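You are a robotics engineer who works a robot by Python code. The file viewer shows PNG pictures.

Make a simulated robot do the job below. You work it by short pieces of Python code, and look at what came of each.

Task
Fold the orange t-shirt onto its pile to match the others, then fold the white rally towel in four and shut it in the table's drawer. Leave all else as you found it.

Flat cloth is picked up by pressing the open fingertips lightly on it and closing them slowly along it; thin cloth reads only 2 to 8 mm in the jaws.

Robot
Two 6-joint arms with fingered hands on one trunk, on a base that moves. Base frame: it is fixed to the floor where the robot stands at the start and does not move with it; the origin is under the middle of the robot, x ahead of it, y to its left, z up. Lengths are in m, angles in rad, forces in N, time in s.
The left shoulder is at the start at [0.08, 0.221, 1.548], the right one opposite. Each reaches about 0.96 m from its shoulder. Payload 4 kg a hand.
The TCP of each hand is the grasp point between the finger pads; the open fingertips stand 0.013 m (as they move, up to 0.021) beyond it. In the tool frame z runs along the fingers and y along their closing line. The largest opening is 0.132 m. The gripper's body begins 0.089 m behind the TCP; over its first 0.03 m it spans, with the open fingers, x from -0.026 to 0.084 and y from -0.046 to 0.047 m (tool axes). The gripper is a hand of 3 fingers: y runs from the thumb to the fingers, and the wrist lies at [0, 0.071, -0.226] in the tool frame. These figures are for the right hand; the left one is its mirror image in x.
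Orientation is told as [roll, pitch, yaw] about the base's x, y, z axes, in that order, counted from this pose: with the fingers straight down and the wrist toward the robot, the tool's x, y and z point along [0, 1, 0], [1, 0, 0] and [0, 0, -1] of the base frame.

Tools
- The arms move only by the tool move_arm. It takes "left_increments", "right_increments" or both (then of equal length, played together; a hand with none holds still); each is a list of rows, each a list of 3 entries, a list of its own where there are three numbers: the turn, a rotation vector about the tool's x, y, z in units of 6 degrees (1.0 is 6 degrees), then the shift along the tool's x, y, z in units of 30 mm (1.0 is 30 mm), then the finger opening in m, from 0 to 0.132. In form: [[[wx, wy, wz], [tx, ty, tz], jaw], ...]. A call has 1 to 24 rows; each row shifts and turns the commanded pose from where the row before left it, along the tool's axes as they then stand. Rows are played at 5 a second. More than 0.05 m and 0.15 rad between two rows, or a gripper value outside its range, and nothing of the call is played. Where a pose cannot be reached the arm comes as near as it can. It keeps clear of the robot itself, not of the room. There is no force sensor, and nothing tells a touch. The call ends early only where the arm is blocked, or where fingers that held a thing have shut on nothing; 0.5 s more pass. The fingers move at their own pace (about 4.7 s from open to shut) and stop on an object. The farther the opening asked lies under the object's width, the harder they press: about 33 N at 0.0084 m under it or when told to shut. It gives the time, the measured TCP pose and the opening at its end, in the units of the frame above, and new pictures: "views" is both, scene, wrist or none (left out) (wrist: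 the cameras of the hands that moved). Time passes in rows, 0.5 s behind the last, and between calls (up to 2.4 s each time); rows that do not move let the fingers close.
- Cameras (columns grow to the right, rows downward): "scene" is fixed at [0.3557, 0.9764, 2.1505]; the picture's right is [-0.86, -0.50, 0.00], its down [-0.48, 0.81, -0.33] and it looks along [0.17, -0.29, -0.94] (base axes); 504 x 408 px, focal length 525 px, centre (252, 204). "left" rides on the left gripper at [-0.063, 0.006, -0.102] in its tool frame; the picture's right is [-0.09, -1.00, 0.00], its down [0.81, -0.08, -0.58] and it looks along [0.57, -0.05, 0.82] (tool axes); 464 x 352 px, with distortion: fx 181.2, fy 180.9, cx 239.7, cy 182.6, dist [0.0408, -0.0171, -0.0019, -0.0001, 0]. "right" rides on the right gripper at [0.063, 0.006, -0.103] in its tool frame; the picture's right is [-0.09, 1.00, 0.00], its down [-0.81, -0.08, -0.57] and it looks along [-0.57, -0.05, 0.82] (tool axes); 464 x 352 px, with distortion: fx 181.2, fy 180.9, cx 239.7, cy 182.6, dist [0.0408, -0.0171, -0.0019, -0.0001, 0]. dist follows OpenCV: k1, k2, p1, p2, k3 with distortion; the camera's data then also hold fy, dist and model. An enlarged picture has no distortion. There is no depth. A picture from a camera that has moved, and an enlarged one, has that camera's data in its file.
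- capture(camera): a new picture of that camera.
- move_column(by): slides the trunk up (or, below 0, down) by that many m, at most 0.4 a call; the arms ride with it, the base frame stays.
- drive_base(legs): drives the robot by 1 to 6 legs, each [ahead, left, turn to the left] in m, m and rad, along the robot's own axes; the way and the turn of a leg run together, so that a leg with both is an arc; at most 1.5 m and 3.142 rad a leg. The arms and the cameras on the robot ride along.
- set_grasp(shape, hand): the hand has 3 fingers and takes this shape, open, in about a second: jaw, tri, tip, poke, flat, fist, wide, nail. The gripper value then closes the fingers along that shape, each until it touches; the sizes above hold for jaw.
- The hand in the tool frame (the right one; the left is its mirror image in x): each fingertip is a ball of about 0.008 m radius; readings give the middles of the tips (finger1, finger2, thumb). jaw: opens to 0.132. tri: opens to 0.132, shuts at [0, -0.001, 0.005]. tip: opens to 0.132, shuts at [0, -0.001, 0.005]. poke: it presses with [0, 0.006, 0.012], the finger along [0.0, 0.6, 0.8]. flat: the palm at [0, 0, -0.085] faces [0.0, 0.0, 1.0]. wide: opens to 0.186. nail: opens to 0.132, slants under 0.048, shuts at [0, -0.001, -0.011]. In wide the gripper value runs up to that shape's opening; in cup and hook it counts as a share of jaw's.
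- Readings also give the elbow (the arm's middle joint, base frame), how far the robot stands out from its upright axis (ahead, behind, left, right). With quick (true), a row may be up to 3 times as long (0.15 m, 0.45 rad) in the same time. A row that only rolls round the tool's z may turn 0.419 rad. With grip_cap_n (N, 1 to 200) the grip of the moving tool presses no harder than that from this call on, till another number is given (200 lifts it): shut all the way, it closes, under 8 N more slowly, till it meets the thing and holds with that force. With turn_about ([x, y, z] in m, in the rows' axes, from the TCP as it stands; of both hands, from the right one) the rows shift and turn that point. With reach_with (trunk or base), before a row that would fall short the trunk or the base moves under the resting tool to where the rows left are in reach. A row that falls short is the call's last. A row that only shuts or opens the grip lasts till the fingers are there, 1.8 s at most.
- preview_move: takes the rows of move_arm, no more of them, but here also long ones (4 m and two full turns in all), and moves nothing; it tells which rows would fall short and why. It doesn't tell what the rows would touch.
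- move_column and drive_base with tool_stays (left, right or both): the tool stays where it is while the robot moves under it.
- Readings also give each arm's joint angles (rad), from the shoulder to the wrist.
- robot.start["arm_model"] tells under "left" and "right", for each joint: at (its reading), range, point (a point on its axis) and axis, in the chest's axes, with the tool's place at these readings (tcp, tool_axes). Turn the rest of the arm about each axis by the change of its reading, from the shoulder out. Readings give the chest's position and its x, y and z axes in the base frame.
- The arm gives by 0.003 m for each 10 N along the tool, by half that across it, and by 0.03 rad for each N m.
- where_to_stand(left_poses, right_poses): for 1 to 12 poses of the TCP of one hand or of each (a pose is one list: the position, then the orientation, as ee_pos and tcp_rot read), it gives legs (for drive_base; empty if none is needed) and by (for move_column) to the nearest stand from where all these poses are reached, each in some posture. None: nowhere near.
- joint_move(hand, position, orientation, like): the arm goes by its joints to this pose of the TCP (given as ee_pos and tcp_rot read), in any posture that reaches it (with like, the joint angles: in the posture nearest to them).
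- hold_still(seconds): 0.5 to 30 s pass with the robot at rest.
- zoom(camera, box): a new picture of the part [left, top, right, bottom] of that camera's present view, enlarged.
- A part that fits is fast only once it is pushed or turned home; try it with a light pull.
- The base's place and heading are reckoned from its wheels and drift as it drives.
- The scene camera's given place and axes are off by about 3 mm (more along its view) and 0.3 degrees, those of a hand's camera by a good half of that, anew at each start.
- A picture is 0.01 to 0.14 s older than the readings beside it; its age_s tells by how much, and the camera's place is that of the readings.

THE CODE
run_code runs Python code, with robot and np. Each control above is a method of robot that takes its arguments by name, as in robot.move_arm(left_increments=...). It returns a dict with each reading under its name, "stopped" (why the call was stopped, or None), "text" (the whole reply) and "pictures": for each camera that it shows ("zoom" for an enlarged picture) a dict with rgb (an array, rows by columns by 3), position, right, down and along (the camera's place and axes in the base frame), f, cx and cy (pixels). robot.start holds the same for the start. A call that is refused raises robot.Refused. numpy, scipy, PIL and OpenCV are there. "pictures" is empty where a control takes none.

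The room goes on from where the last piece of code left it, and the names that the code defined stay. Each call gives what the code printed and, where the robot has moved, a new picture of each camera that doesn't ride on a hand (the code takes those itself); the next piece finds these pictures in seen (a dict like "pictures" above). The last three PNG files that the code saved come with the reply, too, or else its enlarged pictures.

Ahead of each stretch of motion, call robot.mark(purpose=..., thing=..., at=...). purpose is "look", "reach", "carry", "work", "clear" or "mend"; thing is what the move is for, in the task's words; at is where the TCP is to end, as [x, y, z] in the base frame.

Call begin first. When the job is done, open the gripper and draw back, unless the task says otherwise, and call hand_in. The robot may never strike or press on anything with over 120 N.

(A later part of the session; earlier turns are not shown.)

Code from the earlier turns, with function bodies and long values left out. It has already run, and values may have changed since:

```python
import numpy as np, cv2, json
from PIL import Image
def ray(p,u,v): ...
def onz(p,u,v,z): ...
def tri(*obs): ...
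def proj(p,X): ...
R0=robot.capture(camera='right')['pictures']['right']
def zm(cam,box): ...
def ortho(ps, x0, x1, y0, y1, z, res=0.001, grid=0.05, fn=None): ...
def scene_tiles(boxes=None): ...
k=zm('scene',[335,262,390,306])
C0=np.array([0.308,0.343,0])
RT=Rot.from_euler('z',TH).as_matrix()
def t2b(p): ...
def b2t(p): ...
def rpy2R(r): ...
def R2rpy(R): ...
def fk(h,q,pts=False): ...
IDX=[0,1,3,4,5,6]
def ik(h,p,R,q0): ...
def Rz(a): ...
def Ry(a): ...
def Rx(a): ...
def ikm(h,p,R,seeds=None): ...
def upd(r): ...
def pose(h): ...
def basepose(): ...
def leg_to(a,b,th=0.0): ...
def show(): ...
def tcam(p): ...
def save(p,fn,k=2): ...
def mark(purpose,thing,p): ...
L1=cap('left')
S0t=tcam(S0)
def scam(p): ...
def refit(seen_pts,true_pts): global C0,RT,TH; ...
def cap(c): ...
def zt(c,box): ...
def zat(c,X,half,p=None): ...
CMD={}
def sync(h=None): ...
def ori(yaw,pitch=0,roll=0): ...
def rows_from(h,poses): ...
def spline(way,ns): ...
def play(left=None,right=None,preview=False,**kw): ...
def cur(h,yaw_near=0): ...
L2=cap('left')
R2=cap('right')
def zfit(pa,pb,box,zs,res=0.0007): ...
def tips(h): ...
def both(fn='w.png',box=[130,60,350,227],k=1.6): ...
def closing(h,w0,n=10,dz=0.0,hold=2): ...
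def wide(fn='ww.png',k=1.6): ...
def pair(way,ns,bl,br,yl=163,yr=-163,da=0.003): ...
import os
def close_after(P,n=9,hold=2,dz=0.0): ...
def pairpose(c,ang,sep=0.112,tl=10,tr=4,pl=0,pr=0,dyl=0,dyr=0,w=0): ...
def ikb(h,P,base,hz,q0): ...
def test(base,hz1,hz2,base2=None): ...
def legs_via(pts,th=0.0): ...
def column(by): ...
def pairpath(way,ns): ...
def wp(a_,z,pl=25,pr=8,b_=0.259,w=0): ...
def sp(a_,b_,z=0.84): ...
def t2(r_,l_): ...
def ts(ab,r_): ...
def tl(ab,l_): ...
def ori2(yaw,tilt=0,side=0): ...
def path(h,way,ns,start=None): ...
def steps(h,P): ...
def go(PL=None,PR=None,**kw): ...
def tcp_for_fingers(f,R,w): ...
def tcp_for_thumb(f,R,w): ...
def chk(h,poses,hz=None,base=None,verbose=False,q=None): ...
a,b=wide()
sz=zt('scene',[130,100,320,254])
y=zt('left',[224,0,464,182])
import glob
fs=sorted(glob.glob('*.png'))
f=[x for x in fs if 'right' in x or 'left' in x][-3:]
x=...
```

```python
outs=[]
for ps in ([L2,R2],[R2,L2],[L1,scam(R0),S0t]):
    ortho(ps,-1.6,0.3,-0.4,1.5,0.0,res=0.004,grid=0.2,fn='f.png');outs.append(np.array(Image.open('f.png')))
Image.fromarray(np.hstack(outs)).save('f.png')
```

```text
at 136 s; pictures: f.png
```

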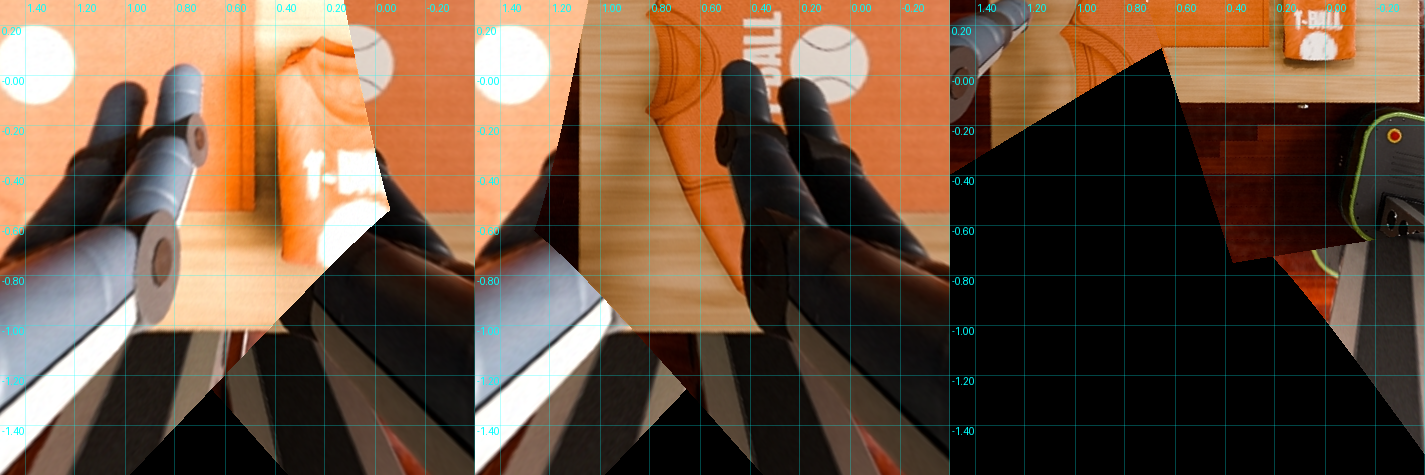

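```python
mark('carry','white rally towel',[0.05,0.44,1.33])
def tw(a_,b_,z,tilt,sep=0.236,yl=-10,yr=24,w=0,da=0):
    return ([a_+da,b_+sep/2,z],ori2(yl,tilt),w),([a_,b_-sep/2,z],ori2(yr,tilt),w)
def twpath(way,ns,sL=None,sR=None):
    return path('left',[w[0] for w in way],ns,sL),path('right',[w[1] for w in way],ns,sR)
PL,PR=twpath([tw(0.39,0.31,1.335,80,0.232,-13,30),tw(0.31,0.393,1.33,82)],[6,6])
qL=chk('left',PL);qR=chk('right',PR)
NB=(-0.44,0.56,0)
L_,R_=twpath([tw(0.06,0.56,1.21,72),tw(0.14,0.56,1.195,70),tw(0.35,0.56,1.02,62),tw(0.23,0.56,0.97,50),tw(0.12,0.56,0.845,35)],[3,3,3,3,3],*tw(0.06,0.56,1.33,82))
chk('left',L_,base=NB,q=qL);chk('right',R_,base=NB,q=qR)
r=go(PL,PR)
r=upd(robot.drive_base(legs=[leg_to(*NB)]));show()
sync();CMD['left'][2]=0;CMD['right'][2]=0
a,b=wide()
sz=zt('scene',[200,210,444,408]);save(sz,'s.png',2)
```

```text
left hz None max err 0.0132 min margin 0.00 last q [-0.276 -0.213  0.     2.566 -0.076 -1.61   0.078]
right hz None max err 0.0054 min margin 0.00 last q [-0.097 -0.181  0.     2.566  0.224 -1.674 -0.226]
left hz None max err 0.0000 min margin 0.06 last q [-0.216  0.196  0.     1.029  0.005 -1.315  0.039]
right hz None max err 0.0000 min margin 0.07 last q [-0.178  0.202  0.     1.021 -0.022 -1.312 -0.234]
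left hand would fall short: row 11, 12 (row 11: joint 3 at its end (1 is at the shoulder); short by 0.005 m and 0.0 rad; no clear posture reaches the last pose from here; it does with the base 0.0 m ahead and 0.1 to the left; it does with the tool turned by [0.035, 0.0, 0.262] rad about the base axes; with reach_with the robot looks for a place from which the rows are in reach)
right hand would fall short: row 12 (row 12: joint 3 at its end (1 is at the shoulder); short by 0.015 m and 0.017 rad; no clear posture reaches the last pose from here; it does with the base 0.0 m ahead and 0.1 to the left; it does with the tool turned by [0.035, 0.017, 0.262] rad about the base axes; with reach_with the robot looks for a place from which the rows are in reach)
left fingertips at the last pose, as now bent (base frame): [[0.512, 0.907, 1.336], [0.511, 0.931, 1.335], [0.507, 0.919, 1.324]]
right fingertips at the last pose, as now bent (base frame): [[0.558, 0.703, 1.338], [0.572, 0.683, 1.335], [0.56, 0.689, 1.325]]
Traceback (most recent call last):
  File "code64", line 12, in <module>
    r=go(PL,PR)
  File "code48", line 20, in go
    print(pv['text']);raise Exception('not played')
                      ^^^^^^^^^^^^^^^^^^^^^^^^^^^^^
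Exception: not played
at 136 s; pictures: scene
```

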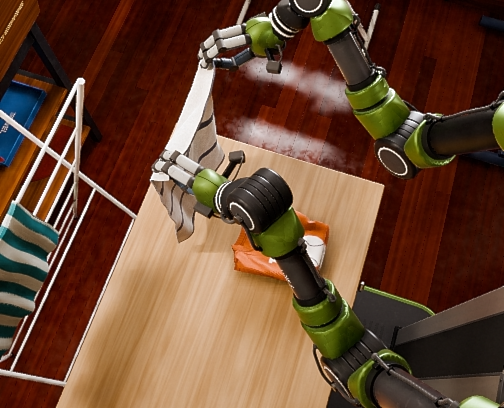

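```python
PL,PR=twpath([tw(0.405,0.31,1.328,79,0.232,-13,30),tw(0.35,0.393,1.32,80)],[6,6])
qL=chk('left',PL);qR=chk('right',PR)
r=go(PL,PR)
r=upd(robot.drive_base(legs=[leg_to(*NB)]));show()
sync();CMD['left'][2]=0;CMD['right'][2]=0
a,b=wide()
sz=zt('scene',[200,210,444,408]);save(sz,'s.png',2)
```

```text
left hz None max err 0.0000 min margin 0.07 last q [-0.225 -0.102  0.     2.493 -0.034 -1.694  0.039]
right hz None max err 0.0000 min margin 0.09 last q [-0.095 -0.073  0.     2.466  0.209 -1.72  -0.224]
left at [0.349 0.511 1.32 ] err mm [-1.233 -0.123  0.   ] rot err deg [0.003 0.131 0.108] w 0.0096
right at [0.348 0.277 1.319] err mm [-1.735  1.694 -0.9  ] rot err deg [-0.098 -0.281  0.215] w 0.0116
t 139.7 chest 1.5806 ["left joints allow a turn about the tool's z of: [2.967, -2.793]", "right joints allow a turn about the tool's z of: [3.316, -2.443]"]
left [0.095 0.687 1.319] [  0.    -79.928  -9.379] w 0.0096 q [-0.243 -0.106  0.     2.505 -0.047 -1.7    0.051]
right [0.097 0.453 1.318] [  0.229 -79.985  24.311] w 0.0114 q [-0.091 -0.084  0.     2.475  0.215 -1.716 -0.229]
base [-0.441  0.561  0.005] chest z 1.5806 t 142.7 stopped None
at 143 s; pictures: scene, ww.png, s.png
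```

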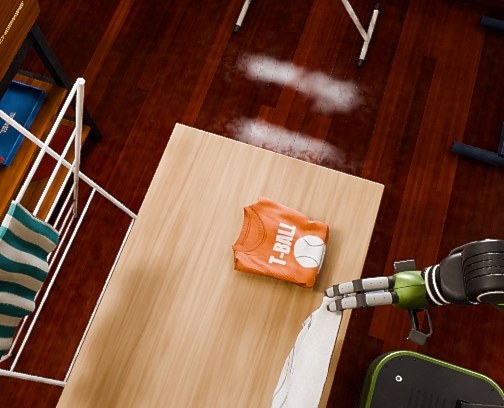

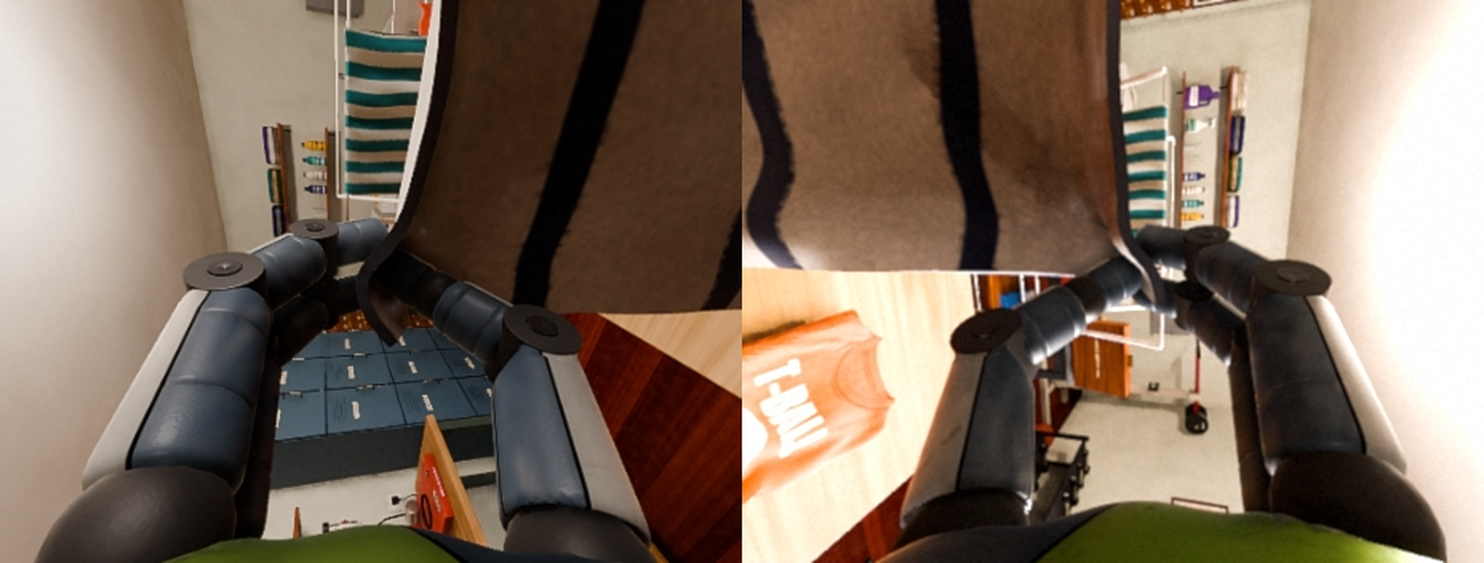

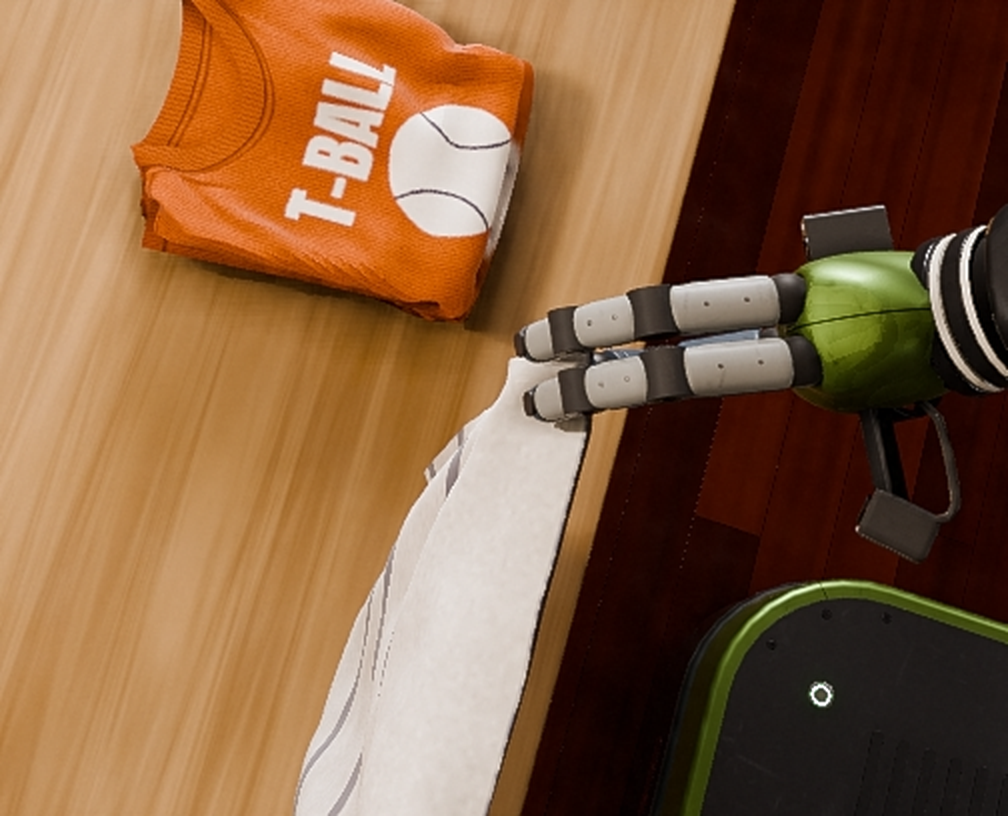

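```python
mark('work','white rally towel',[0.345,0.447,1.025])
BC=0.567
PL,PR=twpath([tw(0.052,BC,1.24,72),tw(0.068,BC,1.208,70),tw(0.15,BC,1.19,68),tw(0.255,BC,1.115,64),tw(0.35,BC,1.025,60)],[4,2,4,6,6])
chk('left',PL);chk('right',PR)
r=go(PL,PR)
a,b=wide()
sz=zt('scene',[160,230,380,408]);save(sz,'s.png',2)
ortho([sz],-0.02,0.45,0.33,0.75,0.824,fn='o1.png',res=0.0006);
```

```text
left hz None max err 0.0000 min margin 0.06 last q [-0.125  0.552  0.     0.885  0.022 -1.089 -0.059]
right hz None max err 0.0000 min margin 0.08 last q [-0.075  0.583  0.     0.832  0.128 -1.09  -0.382]
left at [0.349 0.685 1.025] err mm [-0.964 -0.052 -0.   ] rot err deg [-0.083  0.026 -0.158] w 0.0096
right at [0.35  0.449 1.026] err mm [-0.375  0.279  0.7  ] rot err deg [-0.144 -0.304  0.265] w 0.0112
t 149.4 chest 1.5806 ["left joints allow a turn about the tool's z of: [2.793, -2.967]", "right joints allow a turn about the tool's z of: [3.316, -2.443]"]
at 150 s; pictures: scene, ww.png, s.png, o1.png
```

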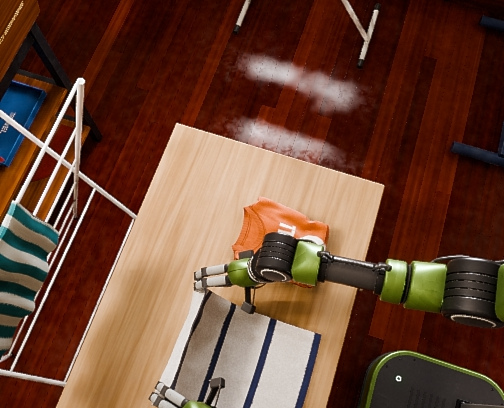

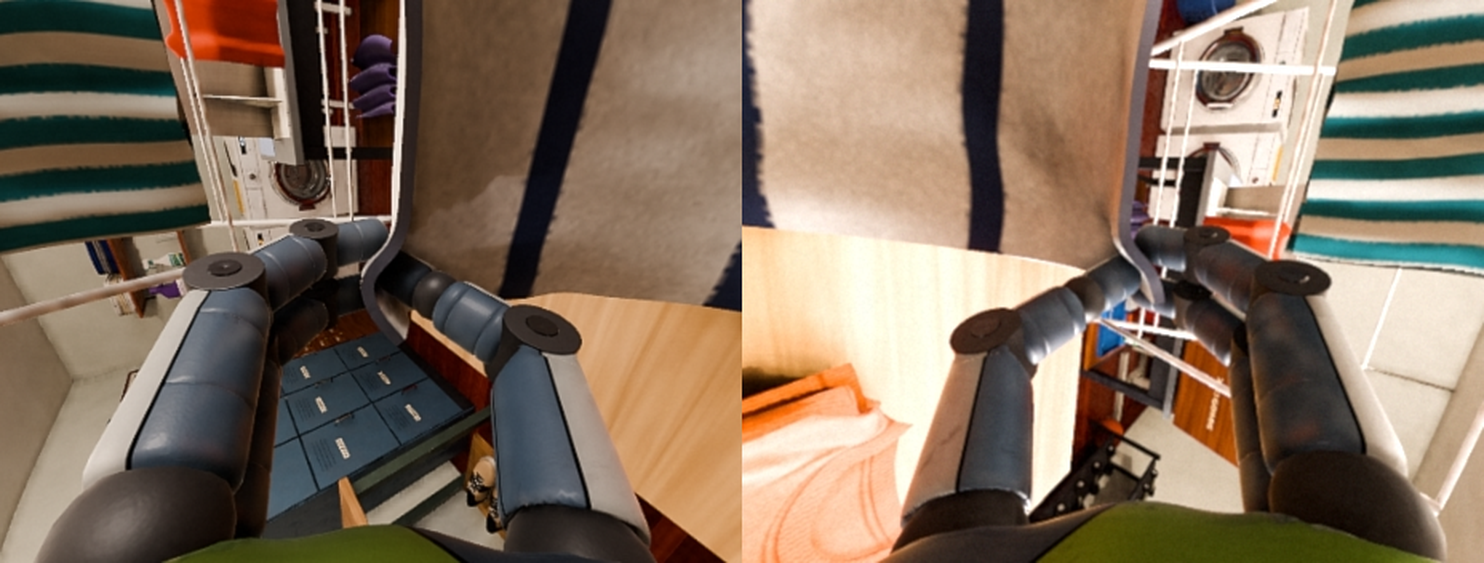

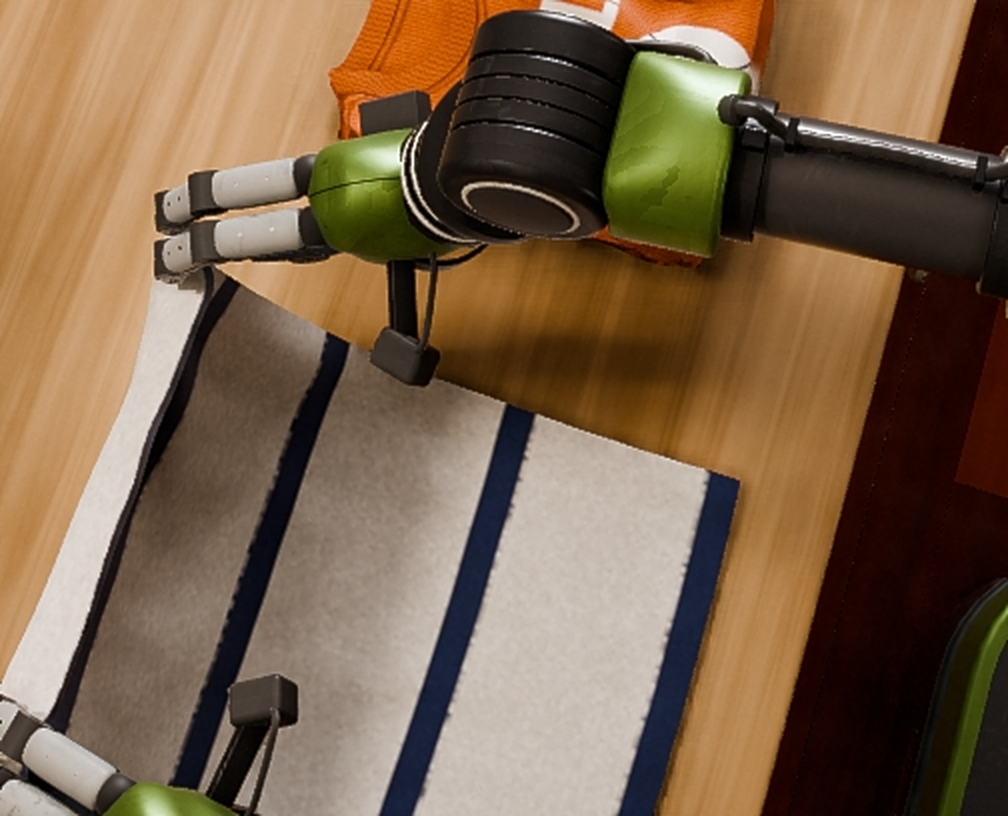

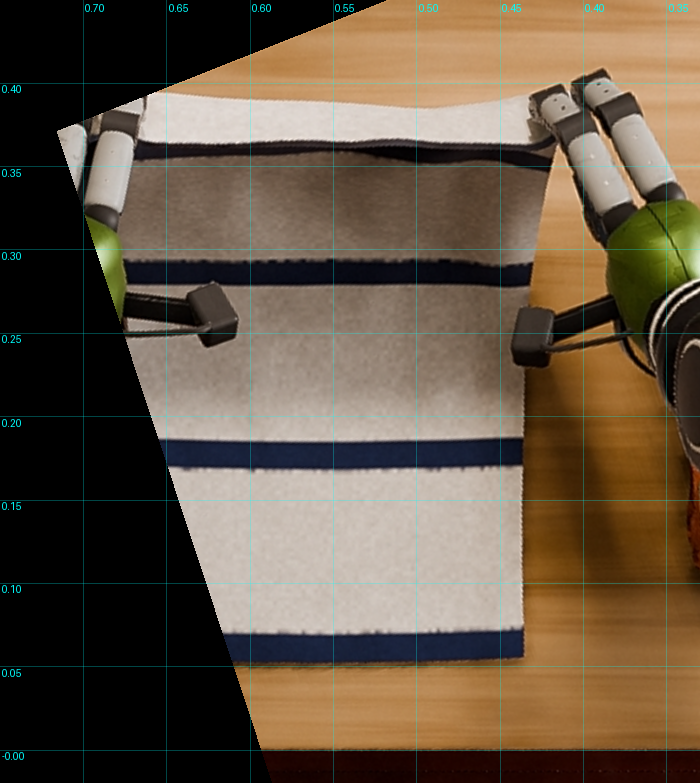

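```python
mark('work','white rally towel',[0.073,0.449,0.846])
PL,PR=twpath([tw(0.275,BC,1.005,57),tw(0.195,BC,0.975,52),tw(0.125,BC,0.92,45),tw(0.088,BC,0.872,40)],[5,4,5,5])
chk('left',PL);chk('right',PR)
r=go(PL,PR)
a,b=wide()
sz=zt('scene',[180,260,363,408]);save(sz,'s.png',2)
ortho([a,b],-0.02,0.32,0.38,0.76,0.824,fn='o1.png',res=0.0005,grid=0.02);
ortho([a],-0.02,0.32,0.38,0.76,0.824,fn='o2.png',res=0.0005,grid=0.02);
Image.fromarray(np.hstack([np.array(Image.open('o2.png')),np.array(Image.open('o1.png'))])).save('o4.png');os.remove('o1.png');os.remove('o2.png')
```

```text
left hz None max err 0.0000 min margin 0.64 last q [-0.223  0.027  0.     1.309  0.001 -1.335  0.046]
right hz None max err 0.0000 min margin 0.64 last q [-0.19   0.035  0.     1.3   -0.001 -1.335 -0.226]
left at [0.088 0.686 0.872] err mm [-0.399  1.146  0.3  ] rot err deg [ 0.088 -0.008 -0.05 ] w 0.0094
right at [0.088 0.449 0.872] err mm [ 0.464 -0.435  0.5  ] rot err deg [ 0.204 -0.027  0.058] w 0.0108
t 155.1 chest 1.5806 ["left joints allow a turn about the tool's z of: [2.967, -2.793]", "right joints allow a turn about the tool's z of: [3.316, -2.443]"]
at 155 s; pictures: scene, ww.png, s.png, o4.png
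```

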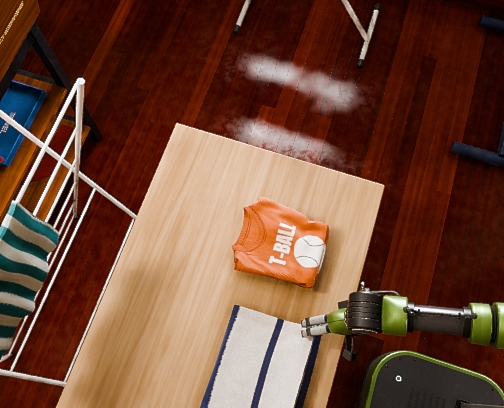

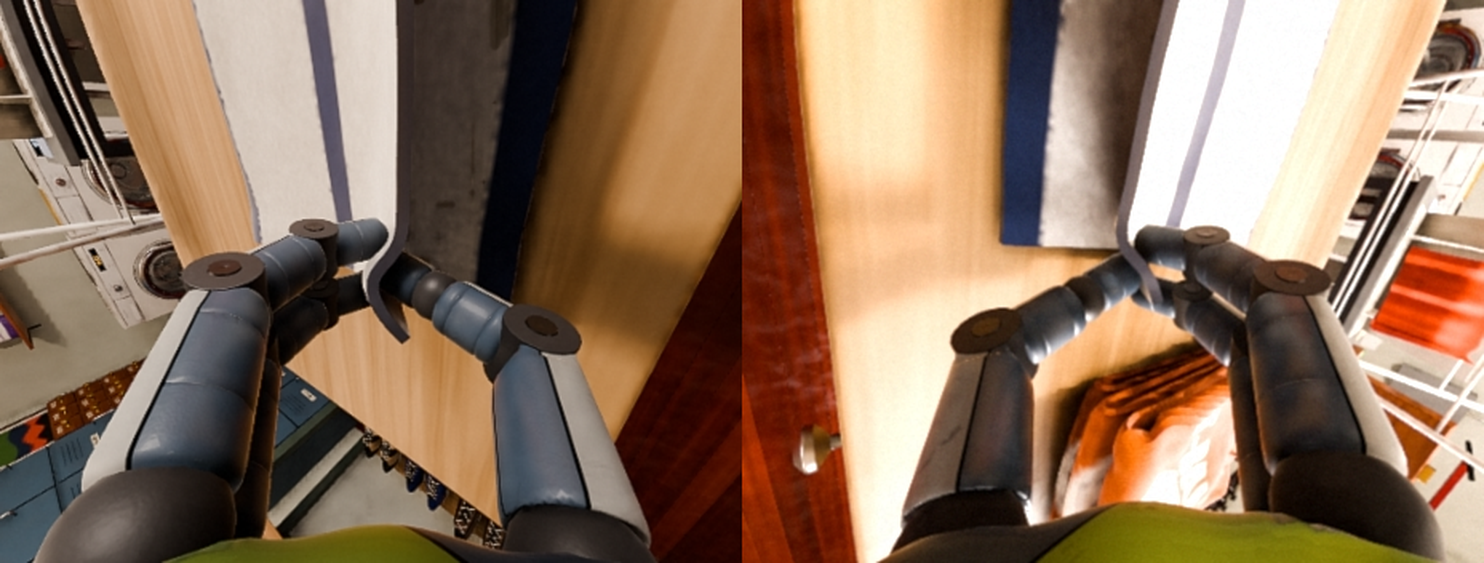

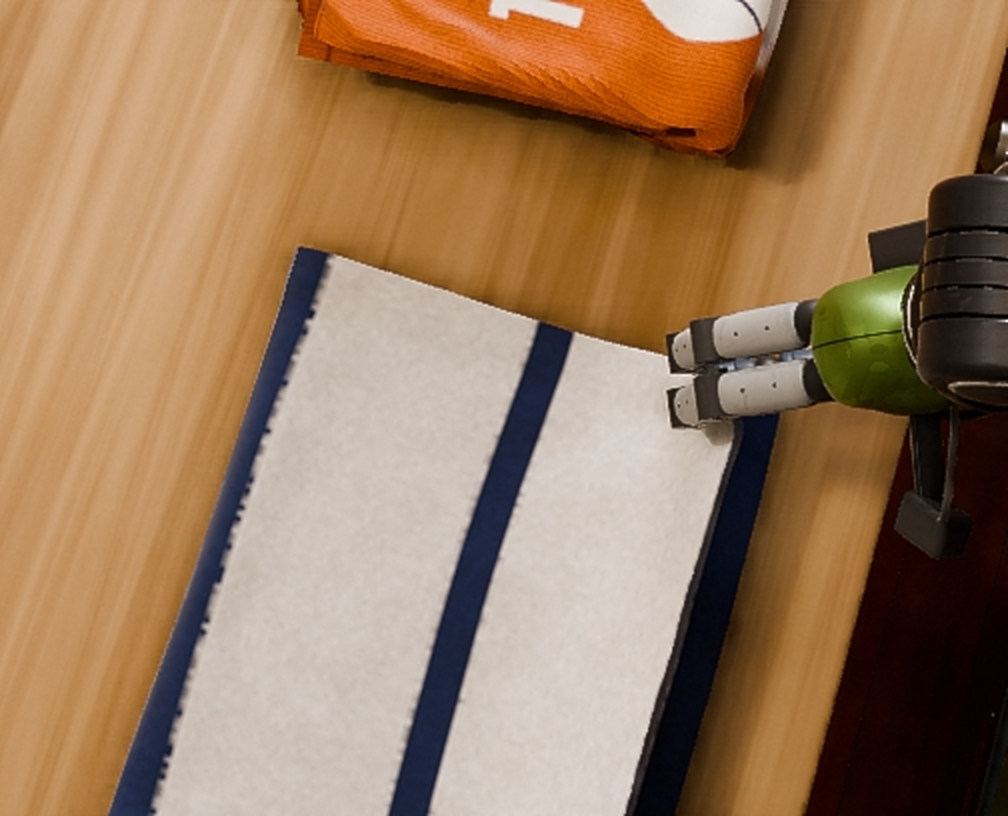

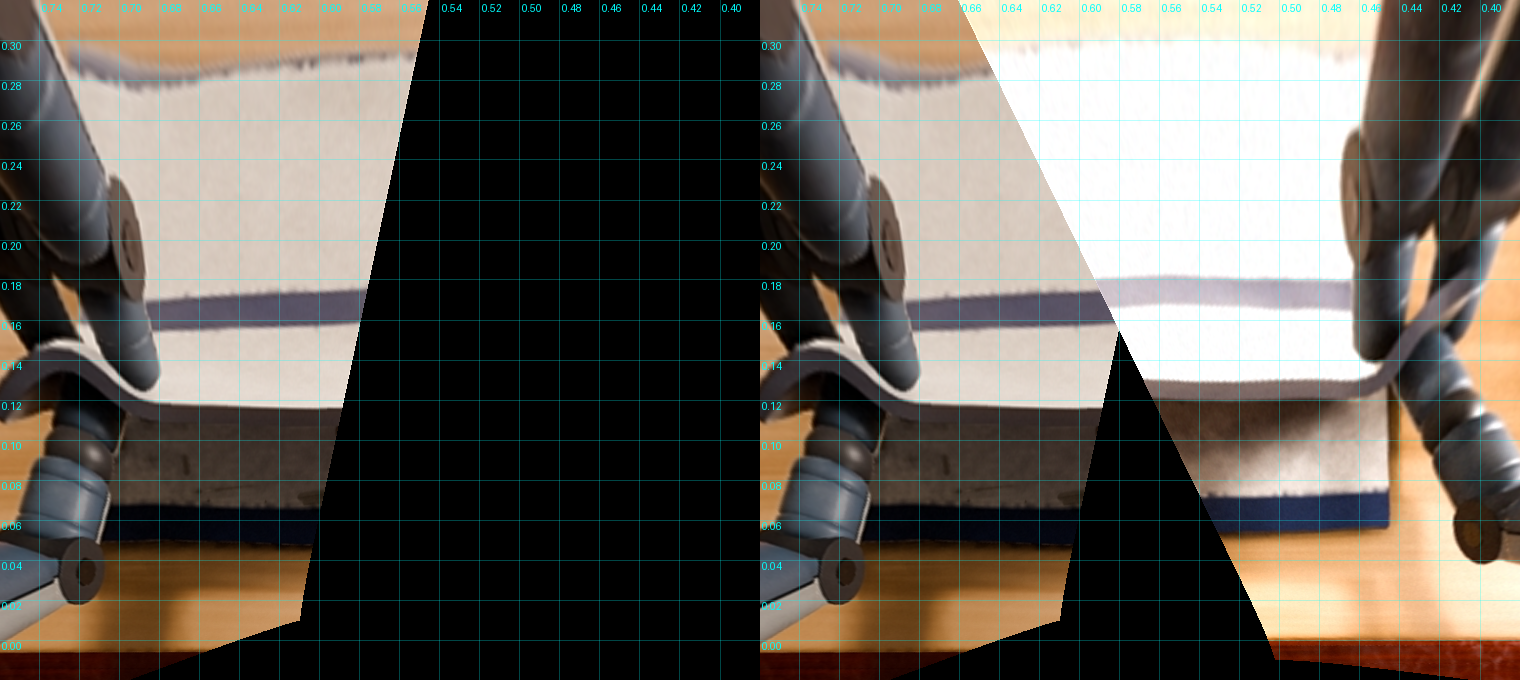

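```python
kz=zt('right',[0,240,100,316]);save(kz,'k.png',2)
KZ=kz
PL,PR=twpath([tw(0.074,BC+0.003,0.847,34,da=-0.005),tw(0.072,BC+0.003,0.850,34,w=0.026,da=-0.005),tw(0.04,BC+0.003,0.858,34,w=0.03,da=-0.005),tw(0.0,BC+0.003,0.92,36,w=0.04,da=-0.005)],[4,4,3,4])
chk('left',PL);chk('right',PR)
r=go(PL[:4],PR[:4])
mark('clear','white rally towel',[0.0,0.452,0.92])
r=go(PL[4:],PR[4:])
a,b=wide()
sz=zt('scene',[180,260,363,408])
ortho([a,b,sz],-0.05,0.34,0.36,0.78,0.828,fn='o1.png',res=0.0005,grid=0.02);
```

```text
left hz None max err 0.0000 min margin 0.44 last q [-0.277 -0.208  0.     1.706  0.008 -1.569  0.1  ]
right hz None max err 0.0000 min margin 0.43 last q [-0.264 -0.185  0.     1.686 -0.011 -1.572 -0.151]
left at [0.069 0.689 0.847] err mm [-0.244  0.993  0.3  ] rot err deg [-0.109 -0.073 -0.073] w 0.0092
right at [0.074 0.452 0.847] err mm [ 0.102 -0.297  0.4  ] rot err deg [-0.14  -0.036 -0.071] w 0.0106
t 156.4 chest 1.5806 ["left joints allow a turn about the tool's z of: [2.967, -2.793]", "right joints allow a turn about the tool's z of: [3.142, -2.443]"]
left at [-0.005  0.688  0.92 ] err mm [-0.435  0.293  0.3  ] rot err deg [-0.104  0.211  0.005] w 0.0392
right at [-0.     0.452  0.92 ] err mm [-0.297 -0.127  0.4  ] rot err deg [ 0.097  0.125 -0.103] w 0.0386
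t 160.0 chest 1.5806 ["left joints allow a turn about the tool's z of: [3.142, -2.793]", "right joints allow a turn about the tool's z of: [3.142, -2.618]"]
at 160 s; pictures: scene, k.png, ww.png, o1.png
```

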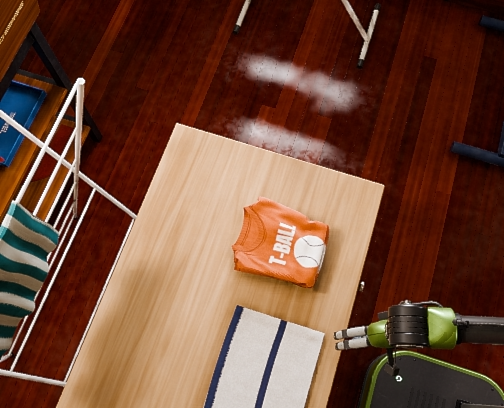

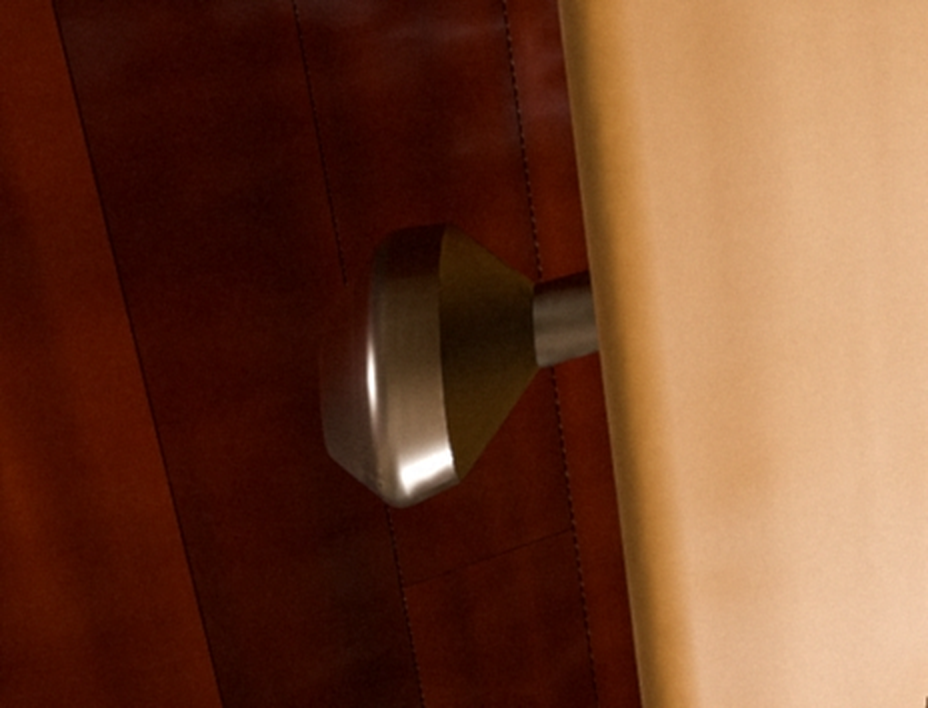

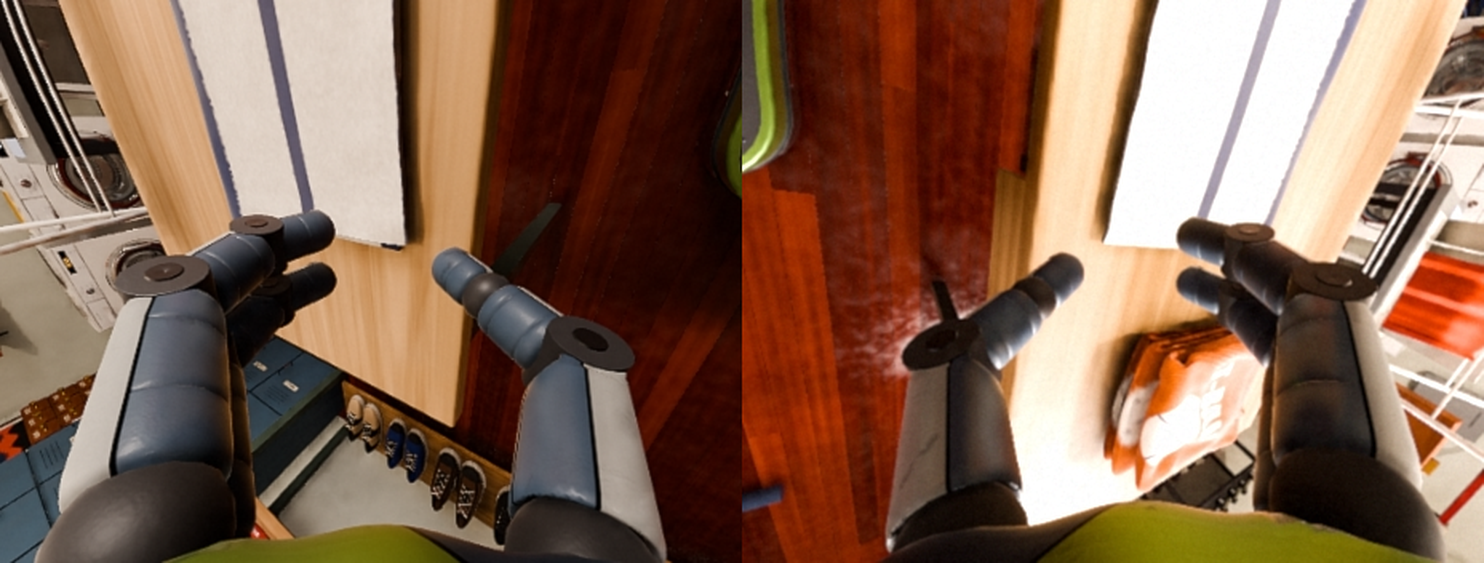

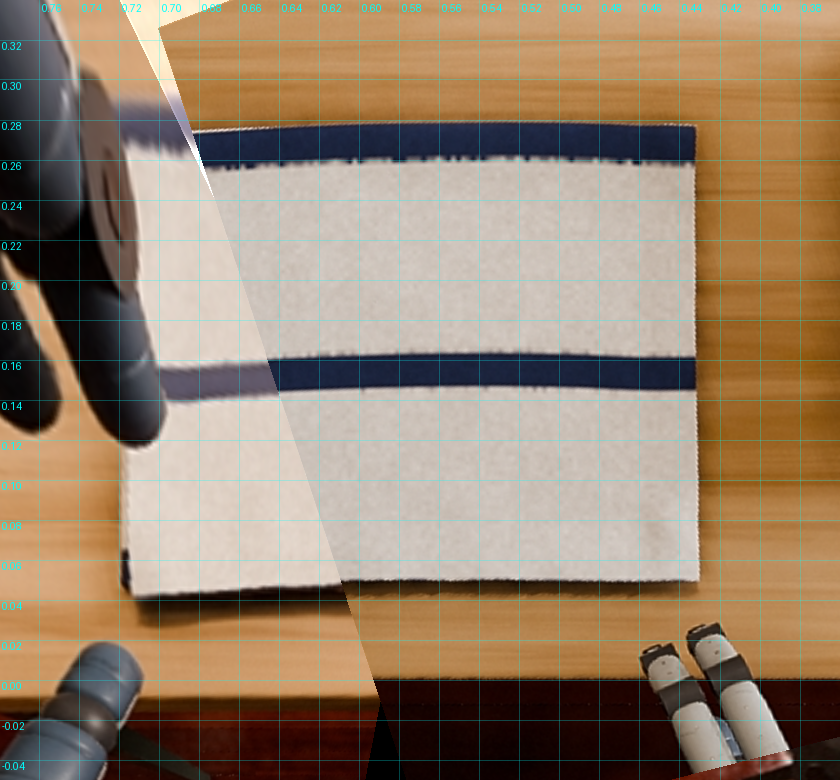

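```python
off=np.array([-0.002,0.009,0])
C0=C0+RT@off
KZ['position']=KZ['position']-off
for h in CMD:CMD[h][0]=CMD[h][0]-off
ks=scam(k) if isinstance(k,dict) else None
ks=zt('scene',[345,272,381,301]);save(ks,'a.png',1.5)
dz_=zt('right',[110,60,230,230]);save(dz_,'b.png',2.2)
print(tri((KZ,410/2,365/2),(S0t,361.8,285.8)))
print(KZ['position'],KZ['f'])
```

```text
(array([-0.02 ,  0.264,  0.731]), [0.0012739293924600274, 0.0012739293924600584])
[0.009 0.472 0.956] 819.0
at 160 s; pictures: a.png, b.png
```

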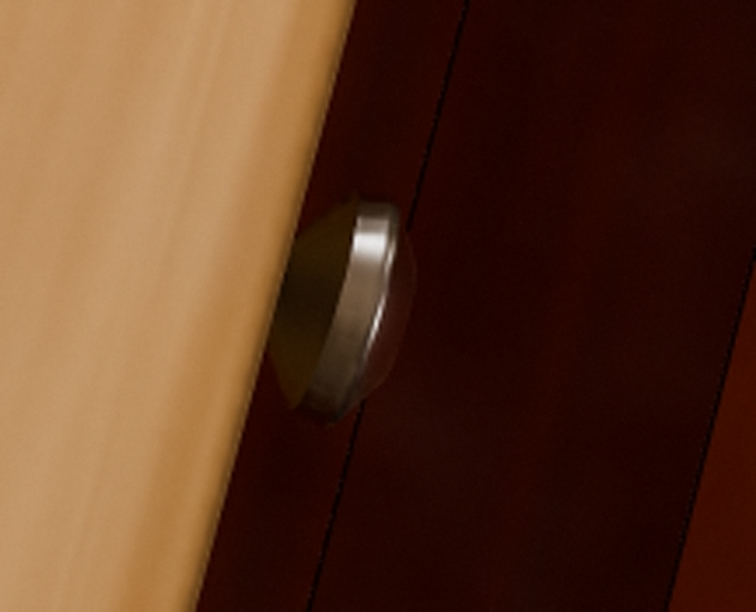

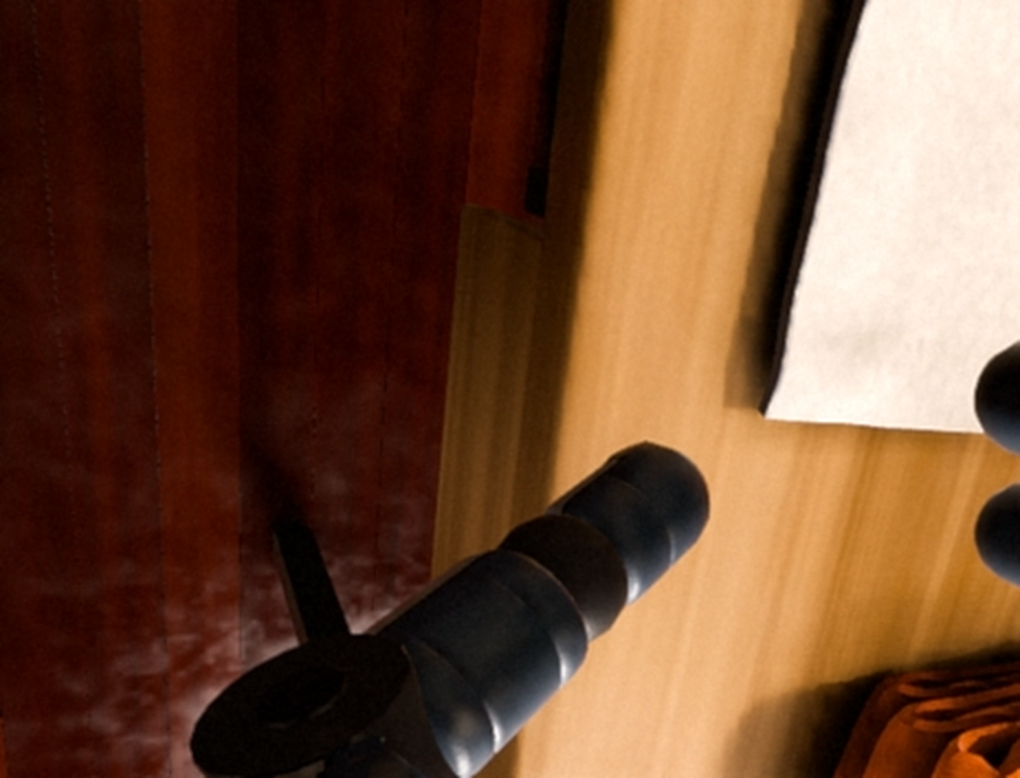

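```python
def ona(p,u,v,a_):
    o,d=ray(p,u,v);return o+d*(a_-o[0])/d[0]
for aa in (0.004,0.01,0.016):print(ona(dz_,467/2.2,207/2.2,aa),ona(dz_,545/2.2,232/2.2,aa))
for uv in [(320,380),(372,300),(440,330),(533,325),(595,310)]:
    o,d=ray(KZ,uv[0]/2,uv[1]/2);print(o+d*(0.731-o[2])/d[2])
KN=np.array([-0.011,0.264,0.731])
def seq(h,poses,base,hz,q0):
    q=np.array(q0,float);out=[]
    for P in poses:
        q,e,m=ikb(h,P,base,hz,q);out.append('%.3f/%.2f %s'%(e,m,np.round(q[IDX],1)))
    return out
for base in [(-0.56,0.42,0),(-0.56,0.47,0),(-0.53,0.42,0)]:
  for hz in (1.33,):
    print(base,hz)
    for nm,R_,q0 in (('yaw+90',ori(90,-50),[0,.3,0,1.3,-.5,-1,-1.2]),('yaw-90',ori(-90,-50),[0,.3,0,1.3,.9,-1,1.2]),('yaw0',ori(0,-85),[0,.3,0,1.3,0,-.5,0])):
        print(' ',nm,seq('right',[(KN-[d,0,0],R_) for d in (0,0.1,0.2,0.28)],base,hz,q0))
    print('  L far',seq('left',[([0.25,0.571,0.84],ori(90,-15)),([0.25,0.571,1.0],ori(90,-15)),([-0.055,0.33,0.85],ori(90,-15)),([-0.055,0.17,0.72],ori(90,-15))],base,hz,[0,.3,0,1.3,.6,-1,1.5]))
    print('  R near',seq('right',[([0.075,0.571,0.84],ori(-90,-12)),([0.075,0.571,1.0],ori(-90,-12)),([-0.23,0.33,0.85],ori(-90,-12)),([-0.23,0.17,0.72],ori(-90,-12))],base,hz,[0,.3,0,1.3,.6,-1,1.5]))
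```

```text
[0.004 0.461 0.727] [0.004 0.463 0.793]
[0.01  0.459 0.705] [0.01  0.462 0.776]
[0.016 0.458 0.684] [0.016 0.461 0.759]
[-0.026  0.266  0.731]
[-0.021  0.276  0.731]
[-0.016  0.269  0.731]
[-0.008  0.265  0.731]
[-0.003  0.265  0.731]
(-0.56, 0.42, 0) 1.33
  yaw+90 ['0.000/0.76 [-0.4 -0.1  1.6 -1.1 -1.2 -0.5]', '0.000/0.62 [-0.6 -0.4  1.8 -1.1 -1.4 -0.4]', '0.000/0.36 [-1.  -0.5  1.9 -1.  -1.6 -0.2]', '0.000/0.00 [-1.5 -0.6  1.9 -0.8 -2.   0.1]']
  yaw-90 ['0.000/0.92 [ 0.  -0.2  1.6  1.  -0.9  0.8]', '0.000/0.69 [ 0.  -0.5  1.8  1.  -0.9  0.7]', '0.000/0.44 [ 0.1 -0.7  2.   1.2 -0.8  0.5]', '0.000/0.25 [ 0.3 -0.9  2.   1.2 -1.   0.2]']
  yaw0 ['0.000/0.90 [-0.3 -0.3  1.5 -0.4 -0.5  0.5]', '0.000/0.67 [-0.4 -0.5  1.7 -0.6 -0.5  0.8]', '0.000/0.48 [-0.9 -0.7  1.8 -0.9 -0.8  1.5]', '0.008/0.00 [-1.9 -0.7  1.8 -0.7 -1.4  2.1]']
  L far ['0.004/0.18 [ 0.   1.1  0.2  0.8 -1.2  1.2]', '0.000/0.41 [ 0.   1.   0.9  0.7 -1.6  1.6]', '0.000/0.63 [-0.6  0.2  1.8  0.5 -1.4  2.1]', '0.000/0.89 [-0.8  0.5  1.   0.4 -0.8  2.1]']
  R near ['0.000/0.79 [-0.5  0.6  1.1  0.5 -1.2  2. ]', '0.000/0.45 [-0.5  0.7  1.4  0.5 -1.6  2.2]', '0.000/0.18 [-0.3 -0.4  2.4  0.6 -1.6  1.9]', '0.000/0.28 [ 0.5 -0.4  2.   0.7 -1.7  1.1]']
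(-0.56, 0.47, 0) 1.33
  yaw+90 ['0.000/0.89 [-0.3 -0.2  1.6 -1.1 -1.1 -0.6]', '0.000/0.74 [-0.4 -0.4  1.8 -1.1 -1.2 -0.5]', '0.000/0.52 [-0.7 -0.6  1.9 -1.1 -1.4 -0.3]', '0.000/0.10 [-1.4 -0.7  2.  -0.8 -1.9  0.2]']
  yaw-90 ['0.000/0.93 [ 0.2 -0.2  1.6  1.  -1.   0.7]', '0.000/0.71 [ 0.3 -0.4  1.8  1.1 -1.1  0.6]', '0.000/0.48 [ 0.5 -0.7  1.9  1.1 -1.2  0.3]', '0.000/0.21 [ 1.3 -0.8  2.   0.9 -1.8 -0.1]']
  yaw0 ['0.000/0.88 [-0.1 -0.3  1.5 -0.1 -0.5  0.1]', '0.000/0.64 [-0.1 -0.5  1.7 -0.2 -0.4  0.2]', '0.000/0.42 [-0.3 -0.7  1.8 -0.7 -0.4  0.8]', '0.000/0.24 [ 0.5 -0.9  1.8  1.2 -0.4 -1.5]']
  L far ['0.005/0.18 [-0.1  1.1  0.2  0.8 -1.1  1.3]', '0.000/0.46 [-0.1  1.   0.9  0.7 -1.5  1.6]', '0.000/0.69 [-0.7  0.3  1.7  0.4 -1.3  2.2]', '0.000/0.65 [-0.9  0.6  0.7  0.4 -0.7  2.1]']
  R near ['0.000/0.71 [-0.5  0.5  1.2  0.6 -1.3  1.9]', '0.000/0.37 [-0.5  0.7  1.5  0.5 -1.6  2.1]', '0.000/0.16 [-0.1 -0.4  2.4  0.7 -1.7  1.7]', '0.000/0.15 [ 0.6 -0.3  2.   0.7 -1.9  1. ]']
(-0.53, 0.42, 0) 1.33
  yaw+90 ['0.000/0.73 [-0.5 -0.2  1.6 -1.1 -1.3 -0.5]', '0.000/0.56 [-0.7 -0.4  1.8 -1.1 -1.4 -0.4]', '0.000/0.24 [-1.1 -0.6  1.9 -1.  -1.8 -0.1]', '0.019/0.00 [-1.6 -0.7  2.  -0.7 -2.   0.2]']
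  yaw-90 ['0.000/0.85 [ 0.  -0.3  1.7  1.  -0.9  0.8]', '0.000/0.62 [ 0.  -0.5  1.9  1.1 -0.8  0.7]', '0.000/0.37 [ 0.1 -0.8  2.   1.2 -0.8  0.4]', '0.000/0.18 [-0.3 -1.   2.   1.5 -0.4  0.3]']
  yaw0 ['0.000/0.83 [-0.3 -0.3  1.6 -0.4 -0.5  0.6]', '0.000/0.60 [-0.5 -0.5  1.7 -0.7 -0.6  1. ]', '0.000/0.45 [-1.3 -0.7  1.8 -0.9 -1.   1.8]', '0.033/0.00 [-1.9 -0.7  1.8 -0.7 -1.5  2.1]']
  L far ['0.000/0.66 [ 0.   0.8  0.7  0.7 -1.4  1.4]', '0.000/0.33 [ 0.   0.9  1.1  0.7 -1.7  1.7]', '0.000/0.63 [-0.6  0.1  1.9  0.4 -1.4  2.1]', '0.000/0.81 [-0.9  0.4  1.1  0.4 -0.8  2.2]']
  R near ['0.000/0.76 [-0.6  0.5  1.2  0.5 -1.3  2. ]', '0.000/0.41 [-0.6  0.7  1.5  0.5 -1.6  2.2]', '0.000/0.12 [-0.3 -0.5  2.4  0.6 -1.5  1.9]', '0.000/0.26 [ 0.5 -0.5  2.   0.7 -1.7  1. ]']
at 160 s; pictures: none, as the robot has not moved
```

```python
NB=(-0.56,0.39,0)
mark('reach','drawer',[-0.011,0.264,0.731])
r=upd(robot.drive_base(legs=[leg_to(*NB)]));show();sync()
CMD['left'][2]=CMD['right'][2]=0.04
RK=ori(-90,-42)
PR=path('right',[([-0.115,0.27,0.89],ori(-35,-40),0.048),([-0.10,0.264,0.83],RK,0.052)],[8,8])
PL=path('left',[([-0.04,0.56,0.945],ori(40,-28),0.05),([0.05,0.58,0.95],ori(90,-15),0.06)],[8,8])
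qL=chk('left',PL);qR=chk('right',PR)
chk('left',PL[-1:],hz=1.33,q=qL);chk('right',PR[-1:],hz=1.33,q=qR)
r=go(PL,PR)
r=upd(robot.move_column(by=-0.25,tool_stays='both'));show()
sync();CMD['left'][2]=0.06;CMD['right'][2]=0.052
a,b=wide()
```

```text
left [-0.123  0.514  0.92 ] [ -0.172 -35.81  -10.009] w 0.0392 q [-0.281 -0.215  0.     1.717  0.009 -1.573  0.103]
right [-0.119  0.277  0.92 ] [ -0.115 -35.982  23.796] w 0.0386 q [-0.264 -0.195  0.     1.7   -0.012 -1.571 -0.15 ]
base [-0.562  0.388  0.001] chest z 1.5806 t 162.5 stopped None
left hz None max err 0.0000 min margin 0.35 last q [ 0.087  0.281  0.     1.212  0.735 -1.373  1.282]
right hz None max err 0.0000 min margin 0.46 last q [-0.111 -0.204  0.     1.233  1.255 -0.658  0.494]
left hz 1.33 max err 0.0000 min margin 0.11 last q [ 0.087  0.394  0.     1.799  0.767 -1.894  1.755]
right hz 1.33 max err 0.0000 min margin 0.41 last q [-0.111 -0.39   0.     2.154  0.714 -1.093  1.294]
left at [0.049 0.579 0.95 ] err mm [-0.893 -0.516  0.2  ] rot err deg [-0.    -0.011 -0.2  ] w 0.0592
right at [-0.101  0.264  0.83 ] err mm [-0.579 -0.304  0.4  ] rot err deg [-0.115  0.002  0.178] w 0.051
t 166.2 chest 1.5806 ["left joints allow a turn about the tool's z of: [4.712, -1.396]", "right joints allow a turn about the tool's z of: [0.873, -5.061]"]
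left [0.05  0.579 0.952] [-15.126   0.     89.915] w 0.0592 q [ 0.086  0.384  0.     1.82   0.768 -1.899  1.759]
right [-0.101  0.264  0.831] [ 42.112  -0.172 -89.879] w 0.051 q [-0.112 -0.405  0.     2.162  0.716 -1.086  1.283]
base [-0.562  0.388  0.001] chest z 1.3324 t 170.5 stopped None
at 171 s; pictures: scene, ww.png
```

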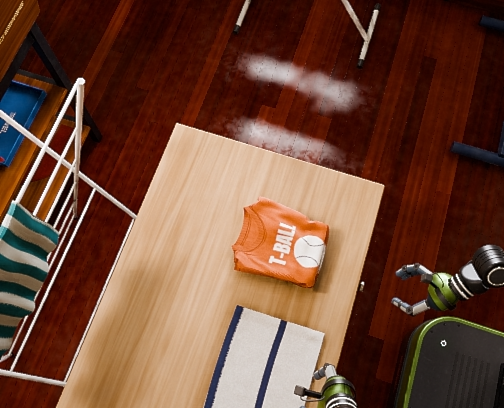

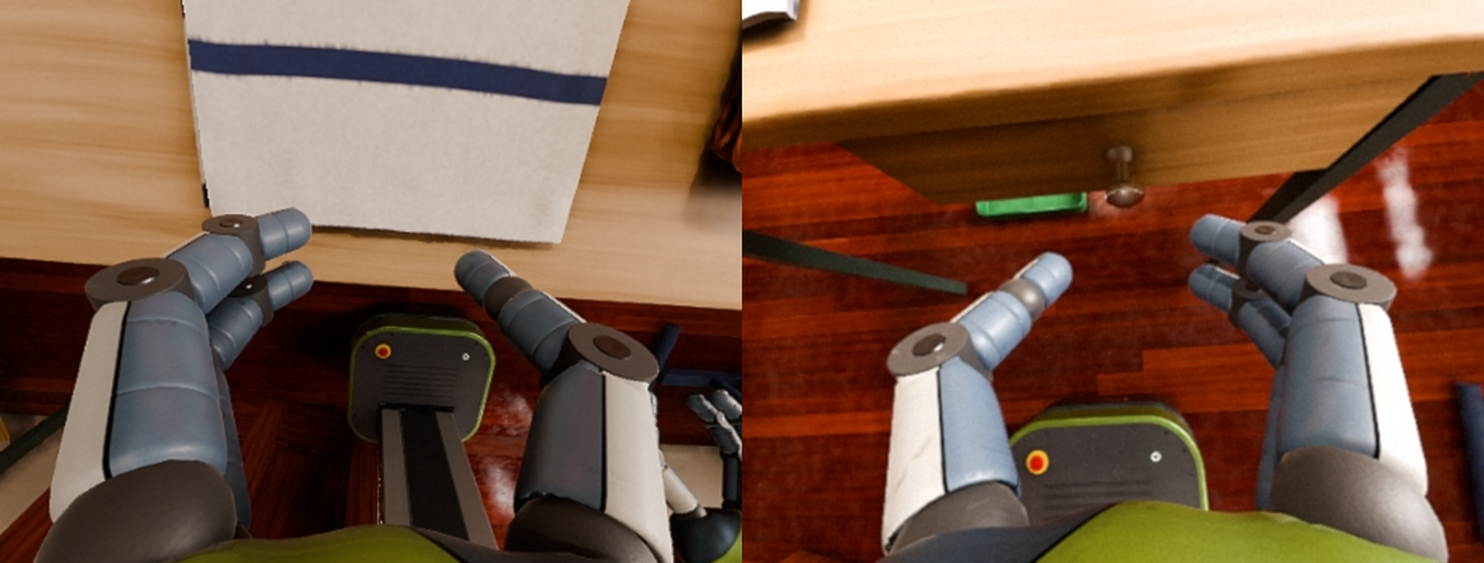

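```python
k1=zt('right',[205,75,275,145])
PR=path('right',[([-0.052,0.264,0.772],RK,0.052)],[5])
r=go(None,PR)
k2=zt('right',[195,95,285,185]);save(np.hstack([k1['rgb'],k2['rgb']]),'w.png',1.6)
b=cap('right');save(b,'r.png')
ortho([a],-0.03,0.32,0.36,0.78,0.828,fn='o1.png',res=0.0005,grid=0.02);
```

```text
right at [-0.052  0.264  0.771] err mm [-0.091 -0.194 -0.5  ] rot err deg [0.286 0.117 0.121] w 0.051
t 172.0 chest 1.3324 ["right joints allow a turn about the tool's z of: [0.873, -4.887]"]
at 172 s; pictures: scene, w.png, r.png, o1.png
```

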